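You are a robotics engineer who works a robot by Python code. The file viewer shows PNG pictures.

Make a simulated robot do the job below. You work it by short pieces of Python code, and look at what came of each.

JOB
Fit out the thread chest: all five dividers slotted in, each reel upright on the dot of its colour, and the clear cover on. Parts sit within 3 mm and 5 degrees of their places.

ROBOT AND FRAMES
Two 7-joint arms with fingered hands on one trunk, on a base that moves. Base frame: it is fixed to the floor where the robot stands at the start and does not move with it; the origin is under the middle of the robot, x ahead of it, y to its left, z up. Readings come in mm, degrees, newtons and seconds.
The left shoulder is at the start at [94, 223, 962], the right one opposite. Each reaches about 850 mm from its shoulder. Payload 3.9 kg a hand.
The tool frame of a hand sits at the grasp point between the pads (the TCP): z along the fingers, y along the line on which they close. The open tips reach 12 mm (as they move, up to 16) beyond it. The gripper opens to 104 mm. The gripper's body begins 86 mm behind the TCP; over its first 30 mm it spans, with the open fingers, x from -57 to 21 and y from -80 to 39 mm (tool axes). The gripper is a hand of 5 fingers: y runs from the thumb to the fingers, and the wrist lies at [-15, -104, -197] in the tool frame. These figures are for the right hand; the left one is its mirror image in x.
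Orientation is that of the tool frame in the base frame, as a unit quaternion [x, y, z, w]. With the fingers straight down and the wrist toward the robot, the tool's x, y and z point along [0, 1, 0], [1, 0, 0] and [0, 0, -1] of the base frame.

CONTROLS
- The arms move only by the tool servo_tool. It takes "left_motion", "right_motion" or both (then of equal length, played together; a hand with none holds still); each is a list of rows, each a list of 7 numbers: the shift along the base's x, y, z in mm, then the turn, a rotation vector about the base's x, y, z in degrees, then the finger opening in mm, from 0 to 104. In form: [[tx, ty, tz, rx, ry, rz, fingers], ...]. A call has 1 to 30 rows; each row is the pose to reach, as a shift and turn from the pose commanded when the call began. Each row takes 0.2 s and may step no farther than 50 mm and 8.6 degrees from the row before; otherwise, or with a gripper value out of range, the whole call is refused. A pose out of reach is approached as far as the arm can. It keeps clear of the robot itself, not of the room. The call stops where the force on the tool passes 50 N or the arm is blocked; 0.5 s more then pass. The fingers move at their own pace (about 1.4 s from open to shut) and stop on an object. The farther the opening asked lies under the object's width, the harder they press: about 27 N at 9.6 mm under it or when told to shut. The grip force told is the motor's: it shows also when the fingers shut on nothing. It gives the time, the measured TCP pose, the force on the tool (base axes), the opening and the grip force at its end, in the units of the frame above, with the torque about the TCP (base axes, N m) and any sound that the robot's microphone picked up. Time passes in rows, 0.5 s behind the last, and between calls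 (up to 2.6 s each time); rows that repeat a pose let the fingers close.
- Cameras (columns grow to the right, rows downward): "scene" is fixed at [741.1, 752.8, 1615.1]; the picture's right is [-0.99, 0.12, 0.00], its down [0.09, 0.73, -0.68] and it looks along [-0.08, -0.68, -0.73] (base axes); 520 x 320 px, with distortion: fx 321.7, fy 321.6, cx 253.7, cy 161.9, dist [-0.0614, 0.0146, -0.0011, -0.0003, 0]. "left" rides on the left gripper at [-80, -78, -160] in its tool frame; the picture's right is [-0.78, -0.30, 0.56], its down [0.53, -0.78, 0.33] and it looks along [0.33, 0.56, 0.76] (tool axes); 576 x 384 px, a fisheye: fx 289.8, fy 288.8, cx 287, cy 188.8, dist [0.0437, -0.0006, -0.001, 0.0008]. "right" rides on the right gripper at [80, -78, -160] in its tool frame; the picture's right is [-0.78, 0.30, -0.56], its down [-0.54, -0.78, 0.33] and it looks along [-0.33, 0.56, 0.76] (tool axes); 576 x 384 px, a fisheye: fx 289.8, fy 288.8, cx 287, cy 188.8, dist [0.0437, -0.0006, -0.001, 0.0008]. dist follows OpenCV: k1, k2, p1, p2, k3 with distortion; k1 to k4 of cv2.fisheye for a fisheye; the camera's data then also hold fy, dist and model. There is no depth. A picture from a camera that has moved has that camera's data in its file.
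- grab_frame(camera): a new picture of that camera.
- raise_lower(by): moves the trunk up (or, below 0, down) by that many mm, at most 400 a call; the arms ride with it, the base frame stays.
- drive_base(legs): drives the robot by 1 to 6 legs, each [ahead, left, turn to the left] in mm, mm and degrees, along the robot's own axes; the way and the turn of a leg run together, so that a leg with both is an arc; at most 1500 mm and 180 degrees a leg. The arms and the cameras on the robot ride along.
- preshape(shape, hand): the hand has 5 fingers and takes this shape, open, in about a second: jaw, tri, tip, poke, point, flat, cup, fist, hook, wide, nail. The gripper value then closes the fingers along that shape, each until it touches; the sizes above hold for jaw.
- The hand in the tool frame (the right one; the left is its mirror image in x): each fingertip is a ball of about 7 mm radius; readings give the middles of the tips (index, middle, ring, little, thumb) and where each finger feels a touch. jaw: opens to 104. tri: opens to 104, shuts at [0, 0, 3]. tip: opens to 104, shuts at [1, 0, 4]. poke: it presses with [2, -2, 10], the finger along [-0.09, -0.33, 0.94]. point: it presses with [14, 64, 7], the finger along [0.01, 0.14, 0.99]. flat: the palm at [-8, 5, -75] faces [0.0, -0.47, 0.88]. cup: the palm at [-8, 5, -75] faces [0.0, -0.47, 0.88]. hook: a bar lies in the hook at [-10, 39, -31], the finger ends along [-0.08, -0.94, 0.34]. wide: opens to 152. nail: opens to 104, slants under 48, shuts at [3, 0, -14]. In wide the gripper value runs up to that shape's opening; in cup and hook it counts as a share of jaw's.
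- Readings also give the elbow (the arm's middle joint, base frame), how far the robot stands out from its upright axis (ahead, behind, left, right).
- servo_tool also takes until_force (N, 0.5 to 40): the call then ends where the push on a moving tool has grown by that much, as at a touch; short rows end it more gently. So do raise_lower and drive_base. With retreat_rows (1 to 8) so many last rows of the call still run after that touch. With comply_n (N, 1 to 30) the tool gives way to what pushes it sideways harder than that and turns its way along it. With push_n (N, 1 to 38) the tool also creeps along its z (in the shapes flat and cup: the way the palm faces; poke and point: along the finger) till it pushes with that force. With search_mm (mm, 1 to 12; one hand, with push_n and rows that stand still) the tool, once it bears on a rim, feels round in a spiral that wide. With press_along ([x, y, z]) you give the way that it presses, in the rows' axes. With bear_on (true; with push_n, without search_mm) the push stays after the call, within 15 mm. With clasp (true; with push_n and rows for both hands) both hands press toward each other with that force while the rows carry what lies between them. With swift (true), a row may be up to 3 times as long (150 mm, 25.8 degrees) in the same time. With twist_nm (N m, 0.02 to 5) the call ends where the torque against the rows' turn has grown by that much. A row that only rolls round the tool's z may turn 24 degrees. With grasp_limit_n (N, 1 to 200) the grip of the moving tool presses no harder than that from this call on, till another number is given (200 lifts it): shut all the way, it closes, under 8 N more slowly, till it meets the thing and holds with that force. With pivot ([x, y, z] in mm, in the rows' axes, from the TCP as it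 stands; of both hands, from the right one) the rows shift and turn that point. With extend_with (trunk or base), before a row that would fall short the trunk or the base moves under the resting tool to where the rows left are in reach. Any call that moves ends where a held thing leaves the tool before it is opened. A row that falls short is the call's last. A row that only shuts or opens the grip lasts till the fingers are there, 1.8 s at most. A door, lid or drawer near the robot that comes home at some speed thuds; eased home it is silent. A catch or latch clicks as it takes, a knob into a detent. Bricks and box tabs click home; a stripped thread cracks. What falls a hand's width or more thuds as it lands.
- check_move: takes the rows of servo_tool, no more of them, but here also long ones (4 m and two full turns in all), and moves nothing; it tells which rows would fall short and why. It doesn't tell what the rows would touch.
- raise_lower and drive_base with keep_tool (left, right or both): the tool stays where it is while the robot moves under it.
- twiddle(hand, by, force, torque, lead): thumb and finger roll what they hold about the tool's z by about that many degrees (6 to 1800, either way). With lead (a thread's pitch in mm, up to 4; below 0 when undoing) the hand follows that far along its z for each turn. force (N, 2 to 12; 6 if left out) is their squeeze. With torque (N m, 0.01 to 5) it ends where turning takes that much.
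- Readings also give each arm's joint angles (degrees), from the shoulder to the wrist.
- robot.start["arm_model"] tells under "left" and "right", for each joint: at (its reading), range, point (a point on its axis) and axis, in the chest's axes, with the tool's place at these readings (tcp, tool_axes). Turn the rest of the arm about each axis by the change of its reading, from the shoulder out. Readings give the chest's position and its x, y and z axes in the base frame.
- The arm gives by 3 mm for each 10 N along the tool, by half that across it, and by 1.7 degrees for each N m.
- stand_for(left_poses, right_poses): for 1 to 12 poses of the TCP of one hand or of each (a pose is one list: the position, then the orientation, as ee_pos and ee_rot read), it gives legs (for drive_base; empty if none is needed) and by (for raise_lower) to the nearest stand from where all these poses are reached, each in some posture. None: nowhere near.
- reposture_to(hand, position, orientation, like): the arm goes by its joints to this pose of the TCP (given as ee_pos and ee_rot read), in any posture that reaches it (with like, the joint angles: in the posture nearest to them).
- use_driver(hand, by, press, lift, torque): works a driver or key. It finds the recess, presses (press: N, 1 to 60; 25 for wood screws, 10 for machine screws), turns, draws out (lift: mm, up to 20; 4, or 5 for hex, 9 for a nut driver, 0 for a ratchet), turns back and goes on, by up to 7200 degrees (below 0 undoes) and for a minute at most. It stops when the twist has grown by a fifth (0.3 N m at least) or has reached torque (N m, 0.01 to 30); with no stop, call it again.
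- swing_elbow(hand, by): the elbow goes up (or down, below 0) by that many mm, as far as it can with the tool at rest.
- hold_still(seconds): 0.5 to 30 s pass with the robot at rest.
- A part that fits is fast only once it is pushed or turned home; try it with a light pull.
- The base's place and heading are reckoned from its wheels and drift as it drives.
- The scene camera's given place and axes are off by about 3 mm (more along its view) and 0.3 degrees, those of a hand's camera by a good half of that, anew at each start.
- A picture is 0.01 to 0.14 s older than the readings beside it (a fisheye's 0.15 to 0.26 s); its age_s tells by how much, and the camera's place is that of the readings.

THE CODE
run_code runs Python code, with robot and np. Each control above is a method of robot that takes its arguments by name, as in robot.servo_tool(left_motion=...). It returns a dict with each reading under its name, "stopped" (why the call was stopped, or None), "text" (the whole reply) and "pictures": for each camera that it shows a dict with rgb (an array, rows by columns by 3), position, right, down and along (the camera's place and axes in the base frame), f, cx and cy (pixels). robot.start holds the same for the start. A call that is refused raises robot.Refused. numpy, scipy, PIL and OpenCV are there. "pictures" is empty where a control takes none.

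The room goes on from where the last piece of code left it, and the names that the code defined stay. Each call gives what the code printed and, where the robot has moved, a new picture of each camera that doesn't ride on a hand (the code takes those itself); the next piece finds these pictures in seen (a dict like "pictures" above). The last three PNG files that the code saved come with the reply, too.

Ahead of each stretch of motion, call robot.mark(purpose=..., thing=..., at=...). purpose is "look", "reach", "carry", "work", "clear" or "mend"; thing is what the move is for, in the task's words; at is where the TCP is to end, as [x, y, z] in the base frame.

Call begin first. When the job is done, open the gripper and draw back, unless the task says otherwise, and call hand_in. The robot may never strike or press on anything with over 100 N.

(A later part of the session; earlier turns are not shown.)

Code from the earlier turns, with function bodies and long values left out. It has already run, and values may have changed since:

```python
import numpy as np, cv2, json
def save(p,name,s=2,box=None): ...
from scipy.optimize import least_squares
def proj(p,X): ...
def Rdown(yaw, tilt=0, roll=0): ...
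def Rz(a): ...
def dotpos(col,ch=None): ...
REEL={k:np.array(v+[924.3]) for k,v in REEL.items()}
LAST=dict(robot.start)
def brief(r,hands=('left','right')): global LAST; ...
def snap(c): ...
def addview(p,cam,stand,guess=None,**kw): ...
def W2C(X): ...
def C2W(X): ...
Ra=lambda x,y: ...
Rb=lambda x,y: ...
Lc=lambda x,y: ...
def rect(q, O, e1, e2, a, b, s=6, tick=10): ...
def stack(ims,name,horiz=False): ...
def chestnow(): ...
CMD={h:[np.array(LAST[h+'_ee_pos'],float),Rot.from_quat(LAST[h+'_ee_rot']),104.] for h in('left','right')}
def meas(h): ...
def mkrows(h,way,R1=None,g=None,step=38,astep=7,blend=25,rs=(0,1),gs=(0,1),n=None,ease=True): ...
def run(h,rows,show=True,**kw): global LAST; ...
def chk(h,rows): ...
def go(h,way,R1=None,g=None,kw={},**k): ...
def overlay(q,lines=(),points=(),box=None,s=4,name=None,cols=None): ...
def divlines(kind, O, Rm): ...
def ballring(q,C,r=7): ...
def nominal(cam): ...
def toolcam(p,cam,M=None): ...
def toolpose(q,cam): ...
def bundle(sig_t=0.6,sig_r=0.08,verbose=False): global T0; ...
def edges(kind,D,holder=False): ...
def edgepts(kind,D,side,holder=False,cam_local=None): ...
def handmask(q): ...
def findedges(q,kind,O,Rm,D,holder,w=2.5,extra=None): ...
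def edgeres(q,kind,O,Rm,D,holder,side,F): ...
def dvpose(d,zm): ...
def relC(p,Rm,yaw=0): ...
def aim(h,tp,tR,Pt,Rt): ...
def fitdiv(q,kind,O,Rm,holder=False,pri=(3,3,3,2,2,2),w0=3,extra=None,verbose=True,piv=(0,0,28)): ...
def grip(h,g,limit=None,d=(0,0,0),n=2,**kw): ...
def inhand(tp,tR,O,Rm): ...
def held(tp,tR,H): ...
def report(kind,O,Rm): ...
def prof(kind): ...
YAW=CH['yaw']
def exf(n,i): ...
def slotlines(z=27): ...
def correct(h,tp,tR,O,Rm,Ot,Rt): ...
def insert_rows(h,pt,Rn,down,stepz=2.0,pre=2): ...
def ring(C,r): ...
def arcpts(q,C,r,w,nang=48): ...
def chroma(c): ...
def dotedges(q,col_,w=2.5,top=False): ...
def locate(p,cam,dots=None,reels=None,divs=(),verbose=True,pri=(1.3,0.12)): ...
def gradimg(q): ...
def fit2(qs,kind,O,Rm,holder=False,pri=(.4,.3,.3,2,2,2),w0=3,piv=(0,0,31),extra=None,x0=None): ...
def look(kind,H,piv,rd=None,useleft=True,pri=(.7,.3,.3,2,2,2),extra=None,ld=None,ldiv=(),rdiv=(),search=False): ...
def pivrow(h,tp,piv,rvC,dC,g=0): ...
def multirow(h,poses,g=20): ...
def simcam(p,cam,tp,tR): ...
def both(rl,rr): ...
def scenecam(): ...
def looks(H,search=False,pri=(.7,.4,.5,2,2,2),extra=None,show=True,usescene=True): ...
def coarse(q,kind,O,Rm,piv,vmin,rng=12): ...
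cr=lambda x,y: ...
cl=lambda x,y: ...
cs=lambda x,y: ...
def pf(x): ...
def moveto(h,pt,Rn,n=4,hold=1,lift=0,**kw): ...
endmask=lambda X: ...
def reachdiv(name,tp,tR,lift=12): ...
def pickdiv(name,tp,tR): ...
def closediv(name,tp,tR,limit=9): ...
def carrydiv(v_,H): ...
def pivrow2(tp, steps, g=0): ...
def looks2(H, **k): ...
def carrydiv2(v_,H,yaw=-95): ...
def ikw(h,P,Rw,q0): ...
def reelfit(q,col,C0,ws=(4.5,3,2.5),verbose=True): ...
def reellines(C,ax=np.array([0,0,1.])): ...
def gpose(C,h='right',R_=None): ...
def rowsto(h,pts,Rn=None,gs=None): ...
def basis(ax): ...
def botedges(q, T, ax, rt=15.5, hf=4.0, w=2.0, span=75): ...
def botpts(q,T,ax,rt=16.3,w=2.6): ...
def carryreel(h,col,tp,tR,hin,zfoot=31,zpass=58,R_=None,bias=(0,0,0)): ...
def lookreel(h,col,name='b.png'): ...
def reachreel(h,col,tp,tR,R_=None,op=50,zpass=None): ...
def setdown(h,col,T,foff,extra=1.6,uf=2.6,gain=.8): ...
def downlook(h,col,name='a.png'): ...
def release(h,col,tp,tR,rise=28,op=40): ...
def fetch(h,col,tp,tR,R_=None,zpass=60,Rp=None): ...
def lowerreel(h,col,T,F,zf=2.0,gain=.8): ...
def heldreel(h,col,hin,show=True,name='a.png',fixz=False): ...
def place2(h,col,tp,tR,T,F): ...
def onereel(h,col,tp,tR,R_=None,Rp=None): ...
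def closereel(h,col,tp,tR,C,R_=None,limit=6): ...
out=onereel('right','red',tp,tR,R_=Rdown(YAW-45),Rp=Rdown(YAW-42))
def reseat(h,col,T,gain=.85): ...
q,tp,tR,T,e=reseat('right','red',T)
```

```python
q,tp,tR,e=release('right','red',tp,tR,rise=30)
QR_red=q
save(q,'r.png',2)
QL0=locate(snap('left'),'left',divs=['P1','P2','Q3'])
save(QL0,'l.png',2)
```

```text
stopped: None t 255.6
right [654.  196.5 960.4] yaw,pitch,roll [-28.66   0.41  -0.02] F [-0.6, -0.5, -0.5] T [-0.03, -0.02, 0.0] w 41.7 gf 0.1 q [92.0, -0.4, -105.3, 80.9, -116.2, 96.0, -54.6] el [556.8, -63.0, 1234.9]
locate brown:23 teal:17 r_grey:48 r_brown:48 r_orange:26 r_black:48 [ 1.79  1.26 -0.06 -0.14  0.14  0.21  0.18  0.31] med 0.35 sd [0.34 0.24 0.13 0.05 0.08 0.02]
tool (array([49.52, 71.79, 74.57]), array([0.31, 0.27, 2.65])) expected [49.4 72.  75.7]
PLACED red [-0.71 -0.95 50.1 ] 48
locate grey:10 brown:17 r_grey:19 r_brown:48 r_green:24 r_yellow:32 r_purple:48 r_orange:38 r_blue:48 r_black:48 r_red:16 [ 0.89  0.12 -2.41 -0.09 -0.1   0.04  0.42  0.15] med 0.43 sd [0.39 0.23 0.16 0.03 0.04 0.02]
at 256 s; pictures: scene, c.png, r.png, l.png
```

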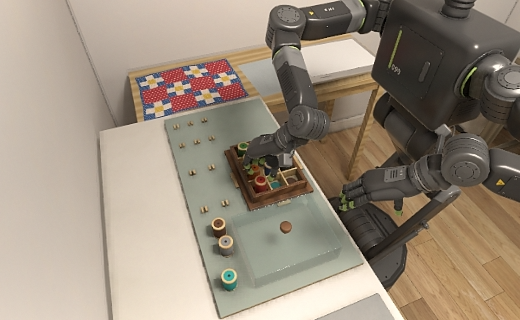

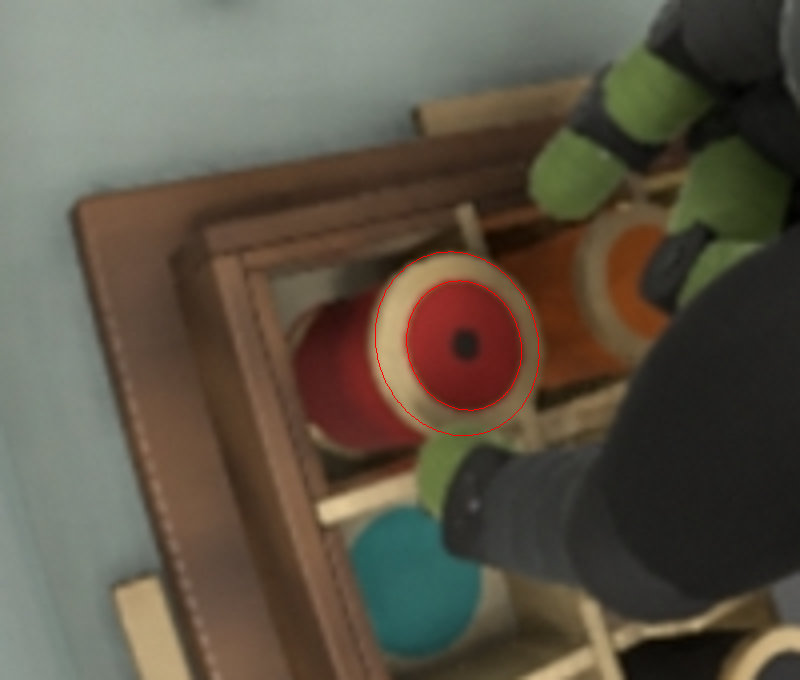

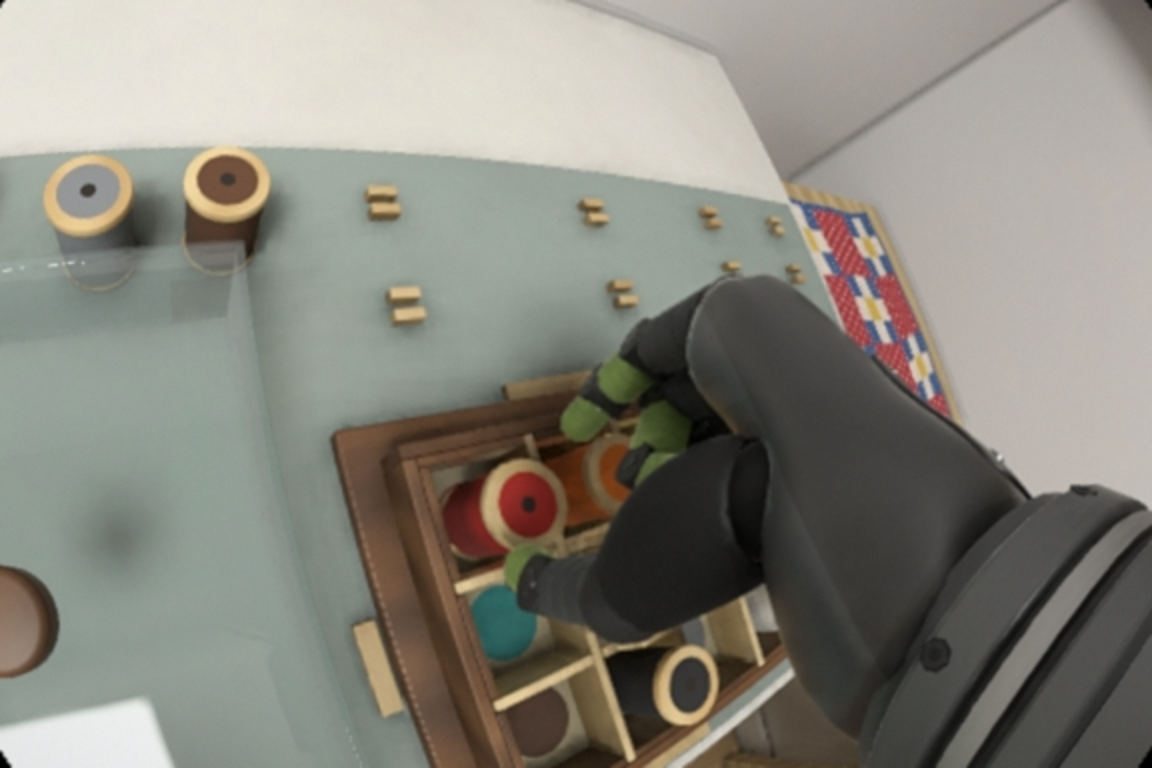

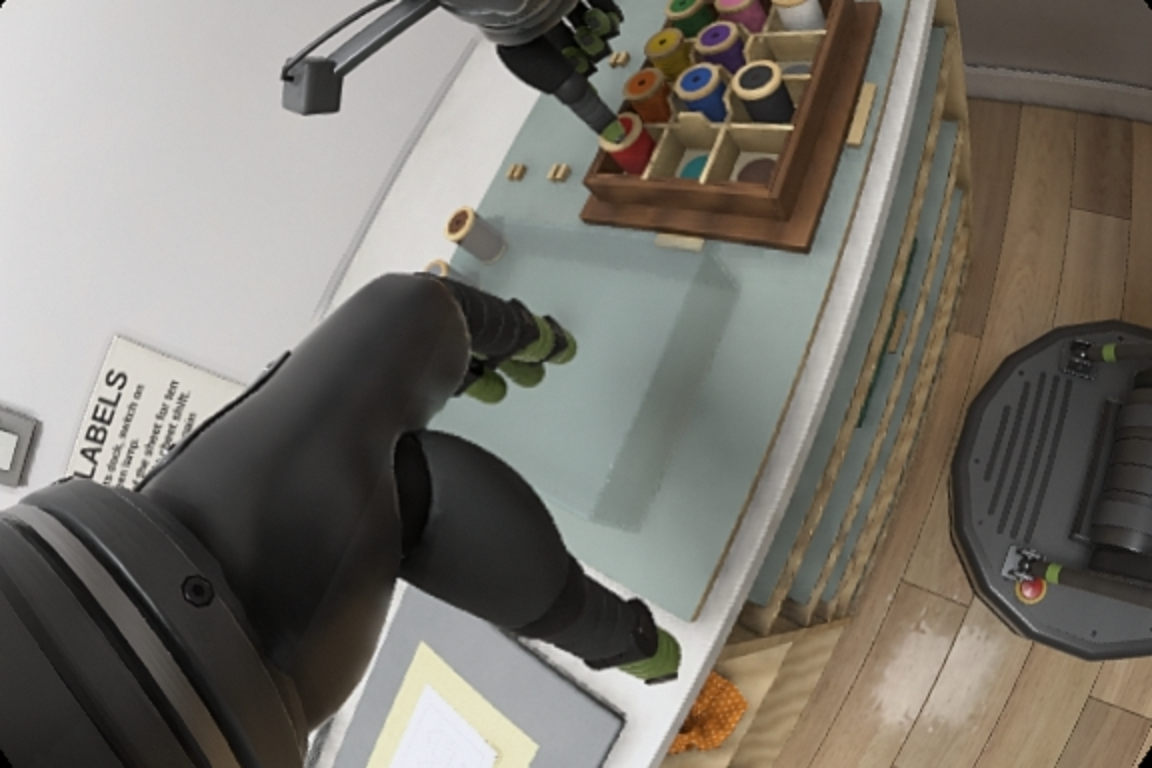

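```python
from PIL import Image, ImageDraw
def avgsnap(cam,n=6):
    ps=[snap(cam) for i in range(n)]; p=dict(ps[-1]); p['rgb']=np.mean([np.asarray(x['rgb'],float) for x in ps],0); return p
def enh(q,box,s,name=None,lines=(),sig=12,gain=7,grid=10):
    im=np.asarray(q['rgb'],np.float32); x0,y0,x1,y1=box
    bl=cv2.GaussianBlur(im,(0,0),sig); e=np.clip(128+(im-bl)*gain,0,255)
    e=cv2.resize(e[y0:y1,x0:x1],None,fx=s,fy=s,interpolation=cv2.INTER_CUBIC); I=Image.fromarray(np.clip(e,0,255).astype(np.uint8)); d=ImageDraw.Draw(I)
    if grid:
        for x in range((x0//grid+1)*grid,x1,grid):
            d.line([((x-x0+.5)*s,0),((x-x0+.5)*s,6)],fill=(255,255,0))
            if x%(2*grid)==0: d.text(((x-x0+.5)*s+2,6),str(x),fill=(255,255,0))
        for y in range((y0//grid+1)*grid,y1,grid):
            d.line([(0,(y-y0+.5)*s),(6,(y-y0+.5)*s)],fill=(255,255,0))
            if y%(2*grid)==0: d.text((8,(y-y0+.5)*s-4),str(y),fill=(255,255,0))
    for L in lines:
        L=np.array(L); P=np.concatenate([np.linspace(L[i],L[i+1],12) for i in range(len(L)-1)]); uv=proj(q,P)
        d.line([((u-x0+.5)*s,(v-y0+.5)*s) for u,v in uv],fill=(255,0,0))
    if name: I.save(name)
    return I
QS=scenecam(); a=avgsnap('scene'); QS=dict(QS); QS['rgb']=a['rgb']
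QRr=dict(QR_red); QRr['rgb']=avgsnap('right')['rgb']
QL=dict(QL0); QL['rgb']=avgsnap('left')['rgb']
enh(QS,(210,180,360,300),8,'a.png'); enh(QRr,(0,60,230,384),4,'b.png'); enh(QL,(200,80,400,290),6,'c.png')
```

```text
at 256 s; pictures: a.png, b.png, c.png
```

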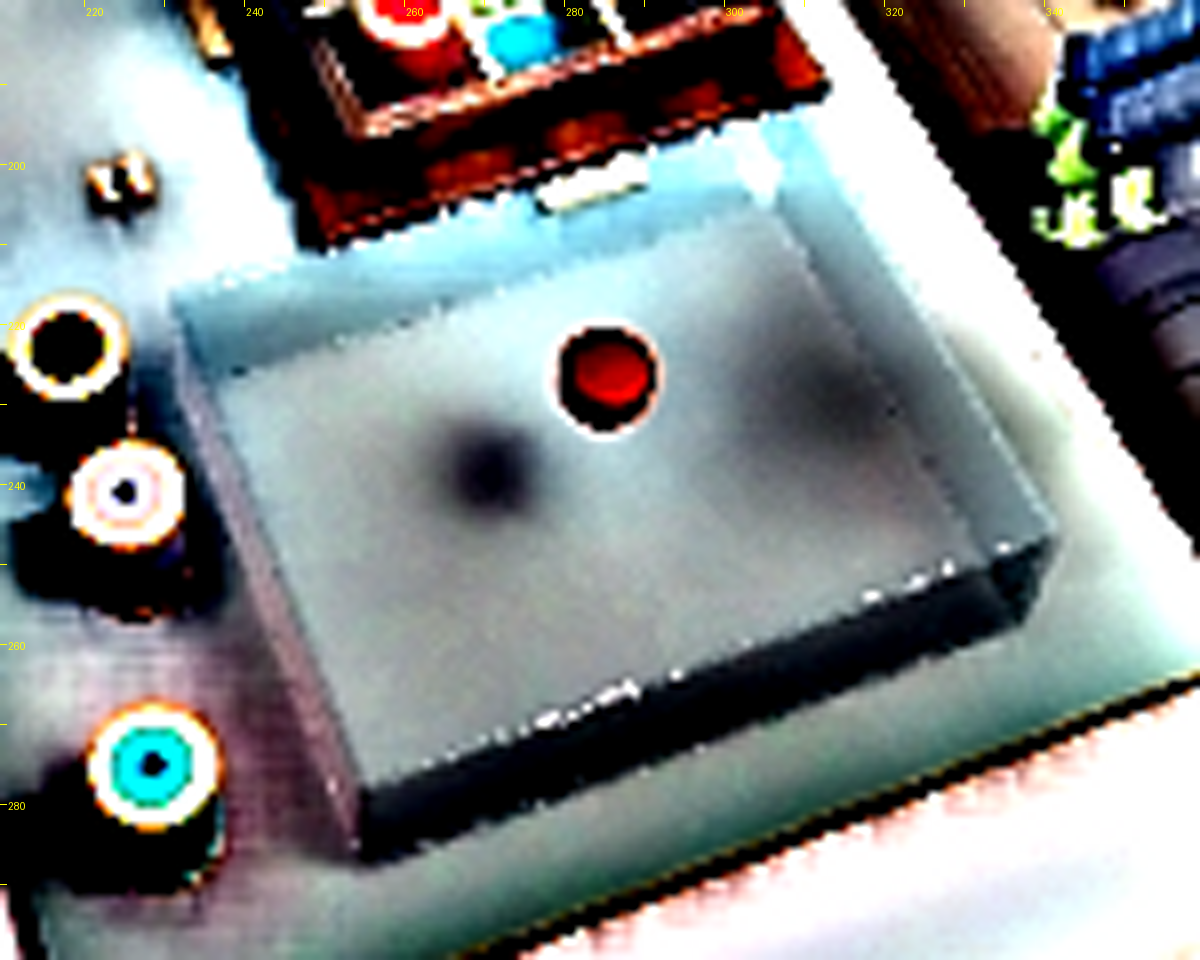

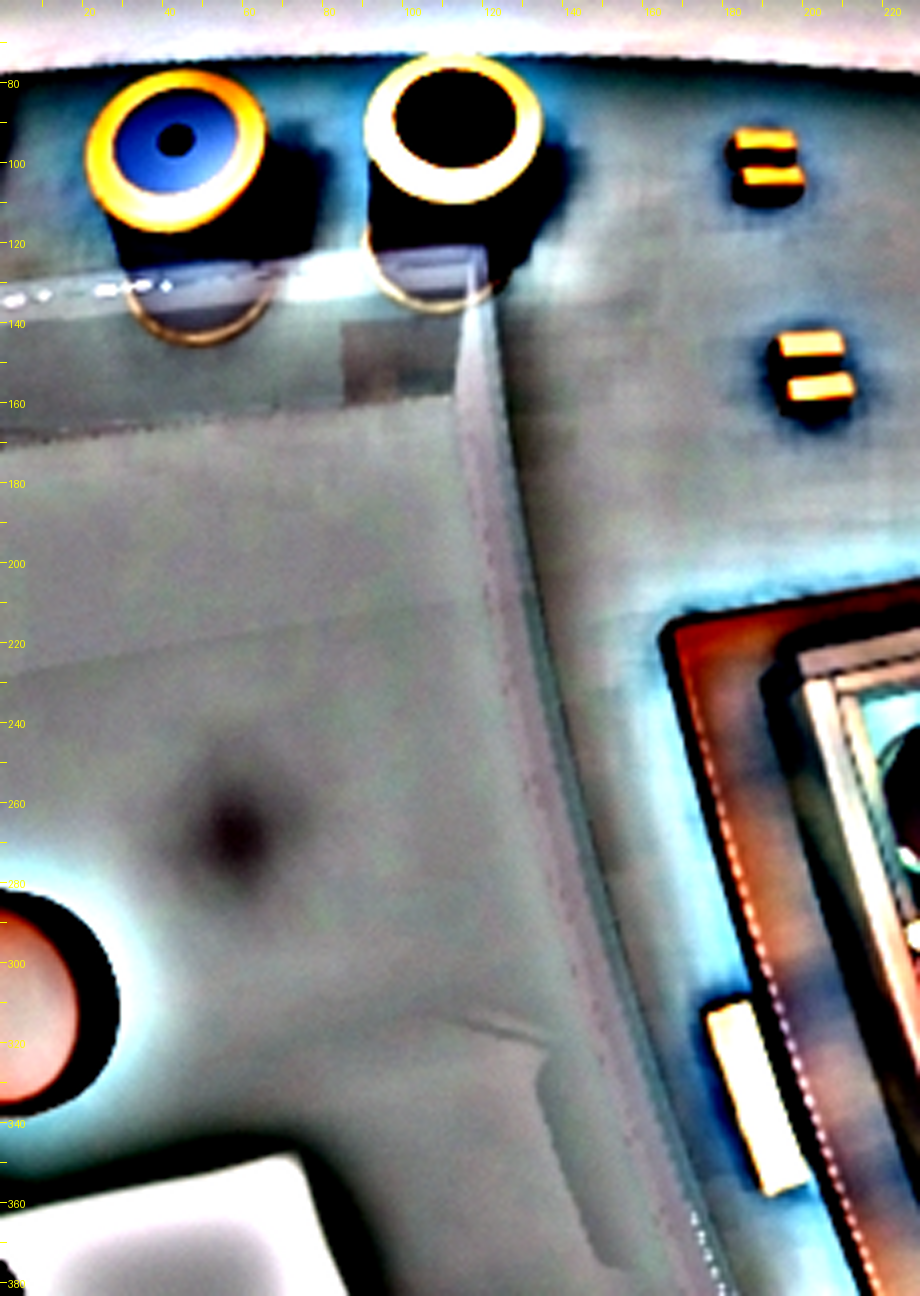

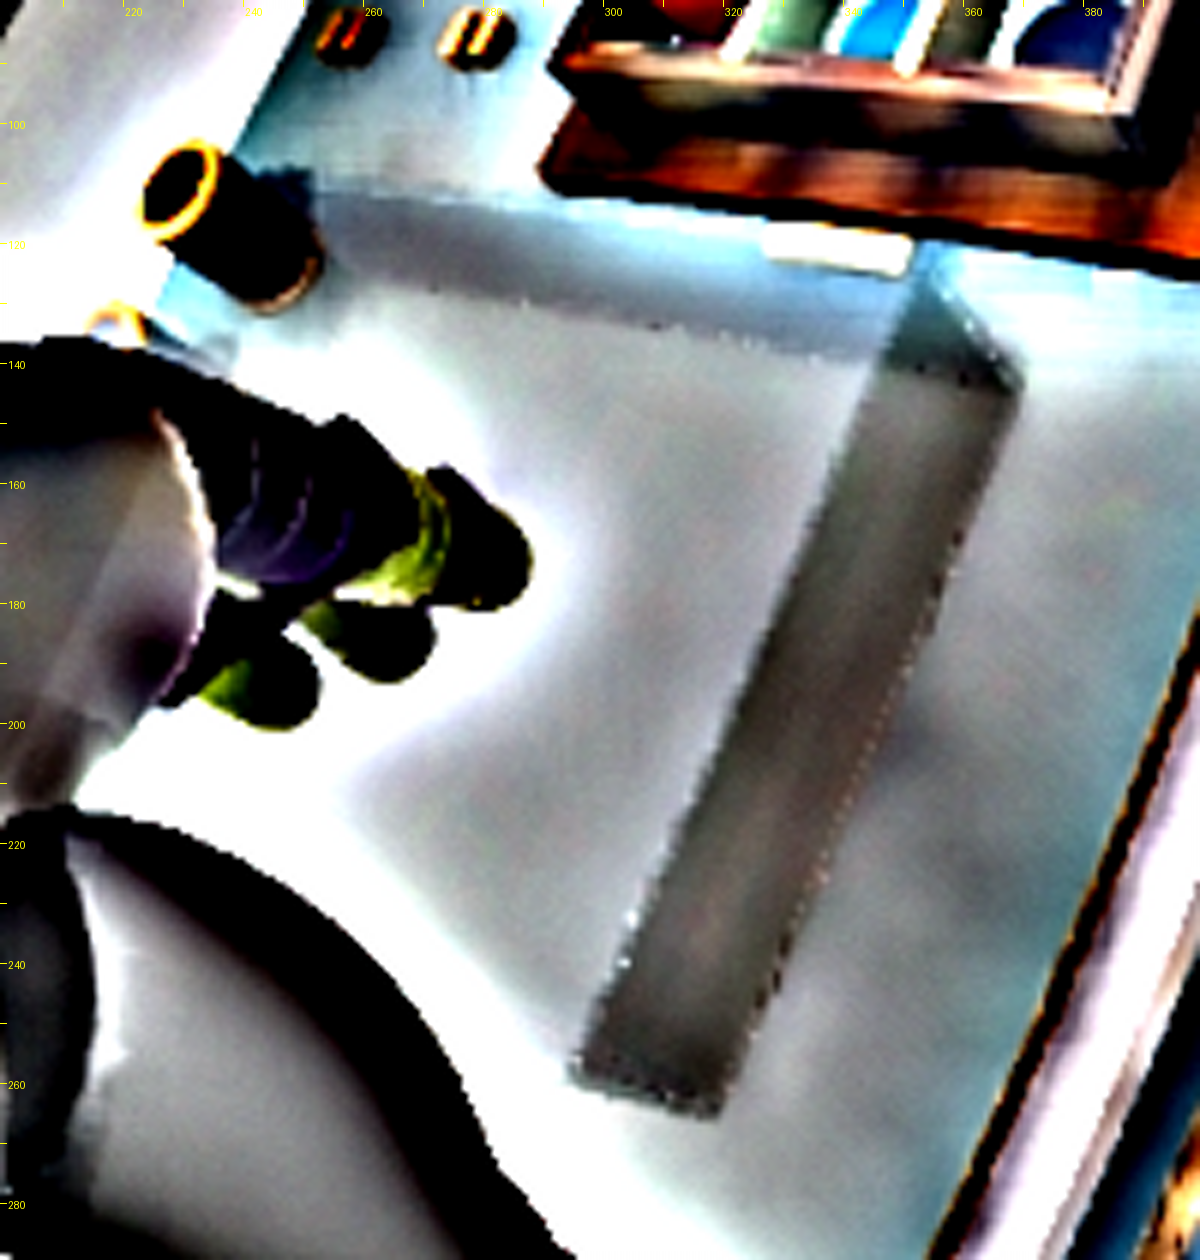

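```python
obs=[(QS,(230.75,216.0),(1,-1,1)),(QS,(341.75,246.4),(-1,1,1)),(QS,(254.25,278.9),(1,1,1)),(QS,(254.75,287.6),(1,1,0)),(QS,(337.6,257.3),(-1,1,0)),
     (QL,(370.5,143.7),(-1,-1,0)),(QL,(319.5,266.2),(-1,1,0)),(QL,(294.2,259.5),(-1,1,1)),(QRr,(120.75,120.75),(1,-1,1))]
def cvpt(x,s): return C2W(np.array([x[0],x[1],-12])+Rz(x[2])@np.array([s[0]*x[3],s[1]*x[4],s[2]*x[5]]))
so=least_squares(lambda x: np.concatenate([proj(q_,cvpt(x,s))[0]-uv for q_,uv,s in obs]),[50,235,0,110,88,55],loss='soft_l1',f_scale=.5)
print(so.x.round(1),so.fun.round(1)); CV=so.x
def boxlines(x):
    cs=[(1,1),(1,-1),(-1,-1),(-1,1),(1,1)]
    return [[cvpt(x,(*c,z)) for c in cs] for z in(0,1)]+[[cvpt(x,(*c,0)),cvpt(x,(*c,1))] for c in cs[:4]]
enh(QS,(210,180,360,300),8,'a.png',boxlines(CV),gain=4); enh(QRr,(0,60,230,384),4,'b.png',boxlines(CV),gain=4); enh(QL,(200,80,400,290),6,'c.png',boxlines(CV),gain=4)
```

```text
[ 50.6 239.7   0.1 110.7  86.1  57.8] [-0.3  0.3  0.8 -0.4  0.4 -0.4 -0.2  0.9  0.1 -0.1 -0.1  0.2 -0.5 -0.4  0.1  0.2  0.1  0.1]
at 256 s; pictures: a.png, b.png, c.png
```

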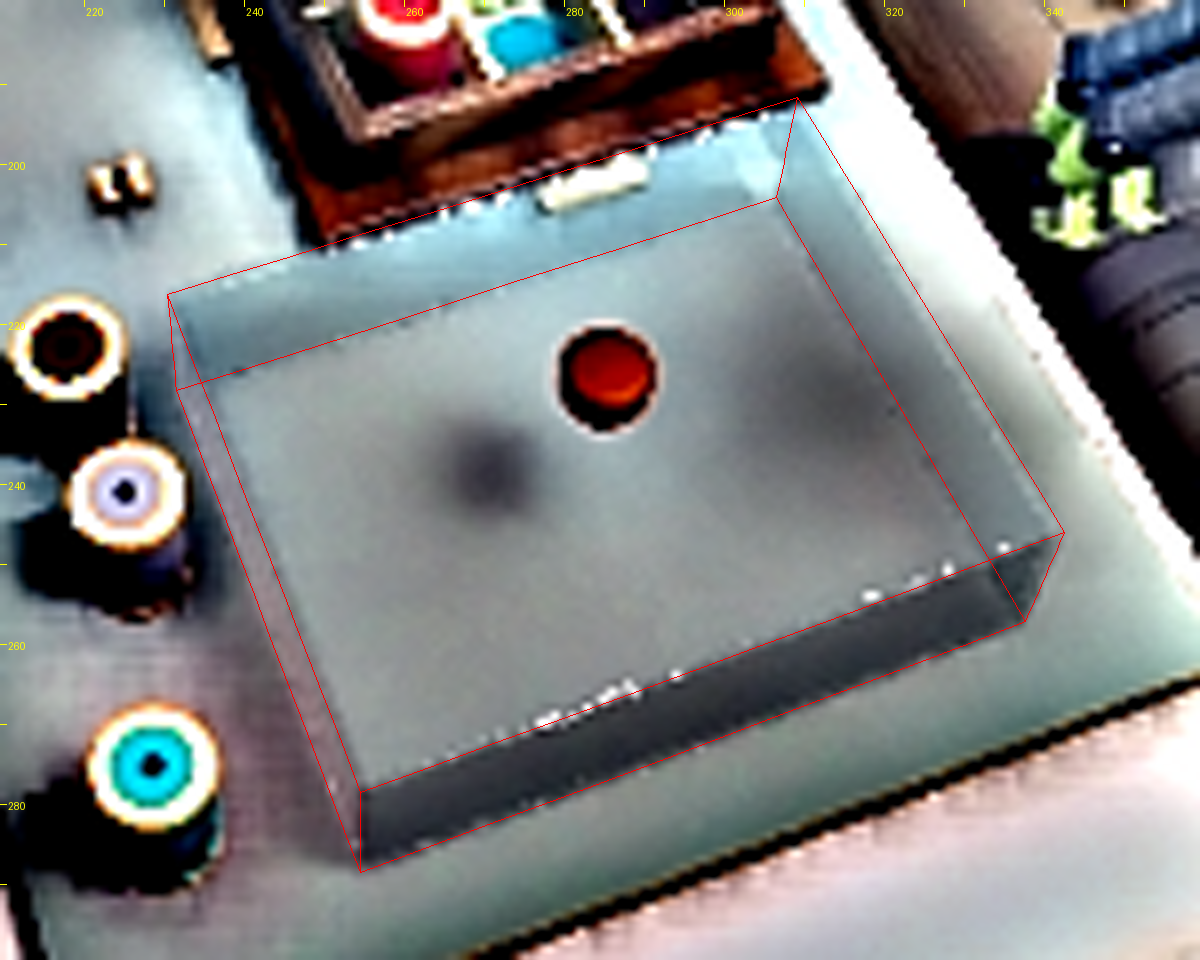

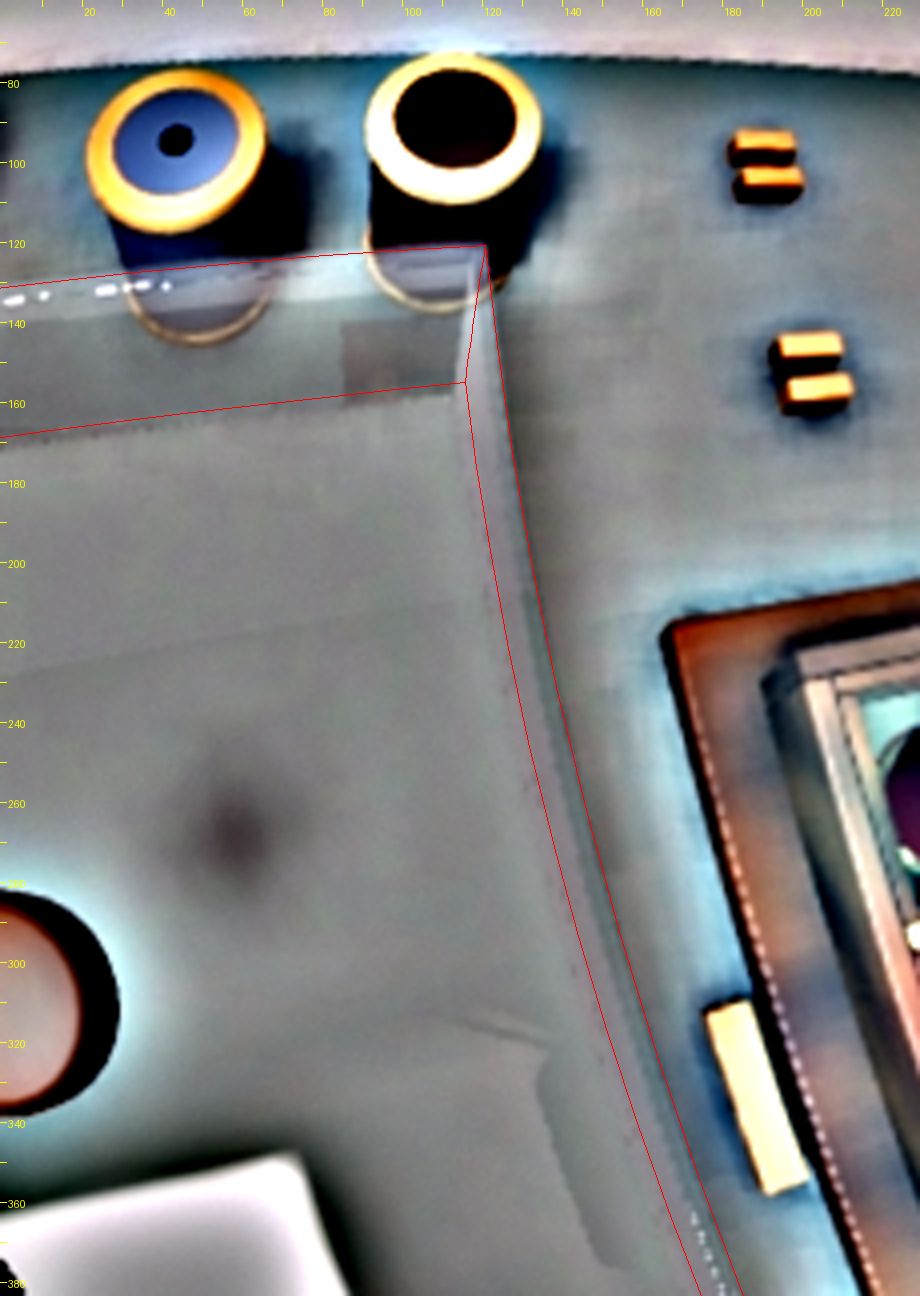

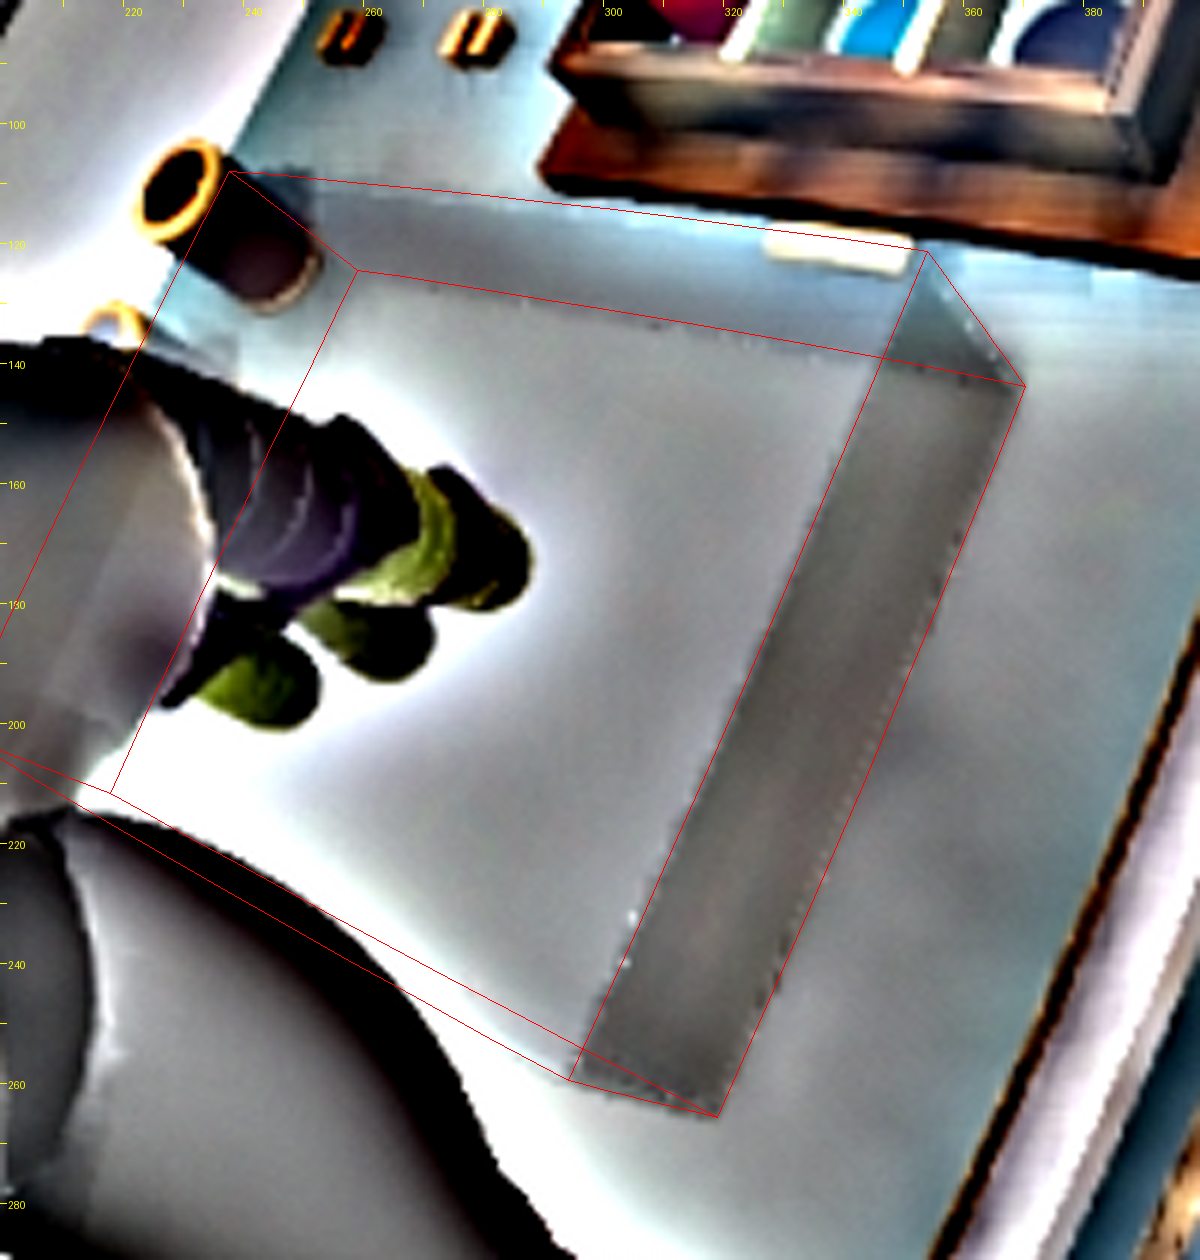

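```python
qR=LAST['right_joint angles']; qL=LAST['left_joint angles']
for c,yws in(('brown',(35,45,55)),('grey',(-70,-75,-80,-90)),('teal',(-45,-50,-55))):
    for yw in yws:
        a=ikw('left',REEL[c]-[0,0,4],Rdown(YAW+yw),qL); print(c,yw,'e%.0f m%.0f j%d'%a[1:4],a[0].round(0))
for yw in(90,60,45,30,0):
    a=ikw('left',C2W([50.6,239.7,58]),Rdown(YAW+yw),qL); b=ikw('left',C2W([0,0,70]),Rdown(YAW+yw-90),a[0]); b2=ikw('left',C2W([0,0,130]),Rdown(YAW+yw-90),a[0]); print('cover',yw,'e%.0f m%.0f j%d'%a[1:4],'|','e%.0f m%.0f j%d'%b[1:4],'e%.0f m%.0f j%d'%b2[1:4])
cor=np.array([C2W([a*86,b*110,z]) for z in(0,58) for a,b in((1,1),(1,-1),(-1,-1),(-1,1))])
for P,yw in(((-40,-250,110),10),((-20,-250,120),15),((0,-260,120),20),((-40,-230,150),10),((-60,-220,150),0)):
    Rt=Rdown(YAW+yw); a=ikw('right',C2W(P),Rt,qR)
    t=toolcam(QR_red,'right'); qq=dict(t); qq['position']=C2W(P)+Rt.apply(t['position'])
    for k in('right','down','along'): qq[k]=Rt.apply(t[k])
    print(P,yw,'e%.0f m%.0f j%d'%a[1:4],proj(qq,cor[:4]).round(0).tolist())
ft=np.array(LAST['left_fingertips']); tl,Rl=toolpose(QL0,'left'); print(ft, relC(tl,Rl,-40), relC(*meas('left'),-40))
overlay(QL0,[ballring(QL0,tl+Rl.apply(f)) for f in ft],box=(200,130,400,370),s=5,name='a.png')
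```

```text
brown 35 e0 m35 j2 [ 80.  12. -93.  58.  46. -78.  90.]
brown 45 e0 m30 j2 [ 79.   7. -92.  52.  46. -83.  96.]
brown 55 e0 m26 j2 [ 78.   3. -89.  44.  44. -88. 100.]
grey -70 e0 m29 j4 [ 75.  18. -70.  31. 103. -68. -68.]
grey -75 e0 m19 j4 [ 76.  13. -68.  21. 104. -73. -77.]
grey -80 e6 m0 j4 [ 79.   5. -67.   2. 105. -78. -91.]
grey -90 e25 m0 j4 [ 80.   5. -68.   2. 106. -84. -99.]
teal -45 e0 m39 j4 [ 72.  29. -69.  41.  95. -57. -44.]
teal -50 e0 m33 j4 [ 73.  27. -67.  35.  98. -60. -53.]
teal -55 e0 m26 j4 [ 74.  23. -66.  28. 100. -64. -62.]
cover 90 e0 m19 j6 | e0 m33 j2 e0 m33 j2
cover 60 e0 m24 j6 | e0 m38 j4 e0 m36 j4
cover 45 e0 m28 j6 | e0 m40 j4 e0 m38 j4
cover 30 e0 m32 j6 | e0 m44 j4 e0 m42 j4
cover 0 e0 m33 j4 | e0 m45 j2 e0 m45 j2
(-40, -250, 110) 10 e0 m16 j4 [[80.0, -4.0], [191.0, 100.0], [76.0, 201.0], [-42.0, 60.0]]
(-20, -250, 120) 15 e0 m21 j4 [[90.0, 4.0], [190.0, 113.0], [67.0, 207.0], [-32.0, 58.0]]
(0, -260, 120) 20 e0 m21 j7 [[97.0, 1.0], [185.0, 115.0], [51.0, 198.0], [-27.0, 45.0]]
(-40, -230, 150) 10 e0 m14 j4 [[85.0, 26.0], [193.0, 128.0], [93.0, 226.0], [-25.0, 93.0]]
(-60, -220, 150) 0 e0 m8 j4 [[58.0, 34.0], [185.0, 121.0], [106.0, 236.0], [-43.0, 123.0]]
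[[ -6.2  57.9   3.5]
 [ 10.6  58.9   3.6]
 [ 27.8  60.   -0.1]
 [ 43.7  56.9 -19.7]
 [ -0.3 -58.6   2.3]] (array([-123.3 ,  298.92,  152.16]), array([-0.04, -0.17,  0.33])) (array([-122.2 ,  299.78,  151.26]), array([-0.22, -0.07,  0.29]))
at 256 s; pictures: a.png
```

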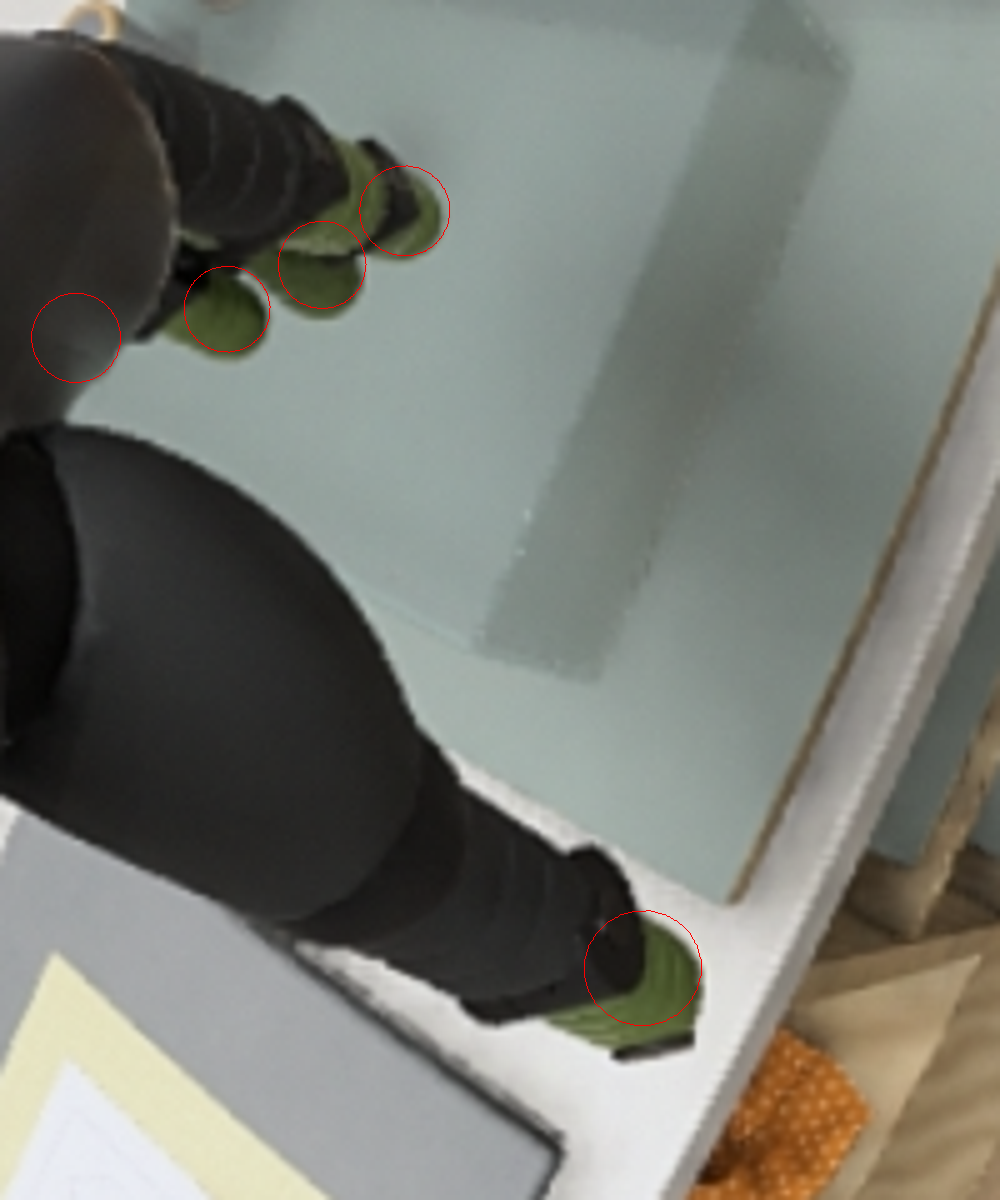

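```python
res=[]
for P in((-20,-210,130),(20,-210,130),(20,-230,110),(60,-220,120),(0,-230,150)):
  for yw in(-20,0,15):
    for rl in(-30,-20,20,30):
        Rt=Rdown(YAW+yw,0,rl); qq=simcam(QR_red,'right',C2W(P),Rt); uv=proj(qq,cor)
        if uv[:,0].min()<5 or uv[:,0].max()>275 or uv[:,1].min()<5 or uv[:,1].max()>378: continue
        a=ikw('right',C2W(P),Rt,qR); res.append((a[2],P,yw,rl,a[3],W2C(qq['position']).round(0),uv[:4].round(0).tolist(),a[0].round(0)))
for x in sorted(res,key=lambda x:-x[0])[:12]: print(x)
```

```text
(np.float64(24.633570765631163), (-20, -210, 130), 15, 20, 7, array([ -99., -210.,  307.]), [[128.0, 89.0], [237.0, 169.0], [139.0, 271.0], [34.0, 158.0]], array([  96.,   78., -103.,  118.,  -94.,   41., -147.]))
(np.float64(12.018985506944858), (-20, -210, 130), 15, 30, 7, array([ -91., -241.,  308.]), [[145.0, 115.0], [253.0, 180.0], [162.0, 284.0], [62.0, 186.0]], array([  89.,   79.,  -99.,  113.,  -77.,   37., -160.]))
(np.float64(9.380838749646472), (20, -210, 130), 15, 30, 7, array([ -51., -241.,  308.]), [[126.0, 130.0], [234.0, 201.0], [138.0, 312.0], [42.0, 206.0]], array([  82.,   73.,  -89.,  105.,  -75.,   40., -163.]))
(np.float64(6.698656185838075), (0, -230, 150), 15, 30, 7, array([ -71., -261.,  328.]), [[132.0, 127.0], [232.0, 191.0], [144.0, 291.0], [53.0, 196.0]], array([  87.,   78.,  -92.,  107.,  -72.,   42., -165.]))
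(np.float64(2.70424835285948), (20, -230, 110), 15, 30, 7, array([ -51., -261.,  288.]), [[116.0, 116.0], [220.0, 184.0], [119.0, 296.0], [29.0, 191.0]], array([  77.,   74.,  -87.,  102.,  -72.,   39., -169.]))
at 256 s; pictures: none, as the robot has not moved
```

```python
RB=Rdown(YAW+45); G=gpose(REEL['brown'],'left',RB)
robot.mark(purpose='reach',thing='brown reel',at=G.tolist())
r=robot.preshape(shape='tip',hand='left'); brief(r,['left']); print(r['left_fingertips'])
CMD['left']=[tl.copy(),Rl,104.]; CMD['right']=[tp.copy(),tR,42.]
N=17
rl=mkrows('left',[G+[0,0,75],G+[0,0,24]],RB,48,blend=30,rs=(0.02,.9),gs=(0,.7),n=N)
rr=mkrows('right',[C2W([45,50,120]),C2W([-20,-210,130])],Rdown(YAW+12,0,20),42,blend=25,rs=(.1,1),n=N)
for rows in(rl,rr):
    A=np.array([[0]*7]+rows); print(np.linalg.norm(np.diff(A[:,:3],axis=0),axis=1).max().round(1),np.linalg.norm(np.diff(A[:,3:6],axis=0),axis=1).max().round(1))
rl+=[rl[-1]]
r=both(rl,rr)
if r:
    q,tp,tR,C=lookreel('left','brown')
    save(q,'l.png',2); pr=snap('right'); QP=locate(pr,'right'); save(QP,'r.png',2)
```

```text
stopped: None t 256.5
left [ 433.2  379.4 1036.1] yaw,pitch,roll [-26.24  -0.19  -0.12] F [-0.6, 1.3, 0.7] T [0.0, -0.01, -0.03] w 102.9 gf 0.1 q [64.7, 88.5, -63.4, 137.9, 83.3, -54.5, 11.4] el [87.9, 596.2, 1229.3]
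[[-0.6, 56.5, 3.3], [8.7, -3.6, -45.5], [26.2, -6.5, -50.1], [35.8, -9.9, -55.1], [-0.3, -58.6, 2.3]]
26.3 6.4
20.9 4.3
stopped: None t 261.3
left [777.3 316.9 940. ] yaw,pitch,roll [58.42  0.33 -0.09] F [0.2, 0.6, -0.2] T [-0.02, 0.01, 0.02] w 48.5 gf 0.1 q [72.9, 7.9, -71.9, 55.0, 30.0, -90.7, 87.7] el [439.9, 371.1, 1135.3]
right [ 652.4  -89.7 1013.5] yaw,pitch,roll [25.55 -0.04 20.44] F [0.4, -0.9, 0.1] T [0.0, -0.03, -0.04] w 41.7 gf 0.1 q [99.3, 77.6, -106.5, 119.9, -98.4, 40.9, -139.6] el [404.8, -447.4, 1239.4]
locate r_brown:48 [-0.42 -0.94  0.84  0.03 -0.01 -0.    0.    0.3 ] med 0.18 sd [0.43 0.56 1.67 0.12 0.11 0.12]
reel brown n 48 at [195.8  156.52  37.87] med 0.05
tool (array([199.25, 158.01,  54.83]), array([-0.13,  0.21, 90.  ])) reel in tool [ 1.42 -3.43 16.98]
locate brown:8 r_grey:35 r_brown:14 r_green:48 r_white:48 r_pink:48 r_yellow:48 r_purple:48 r_orange:48 r_blue:45 r_black:48 r_red:48 [-1.13  1.32 -1.12 -0.11  0.19  0.15 -0.01  0.16] med 0.45 sd [0.19 0.1  0.23 0.02 0.04 0.02]
at 261 s; pictures: scene, b.png, l.png, r.png
```

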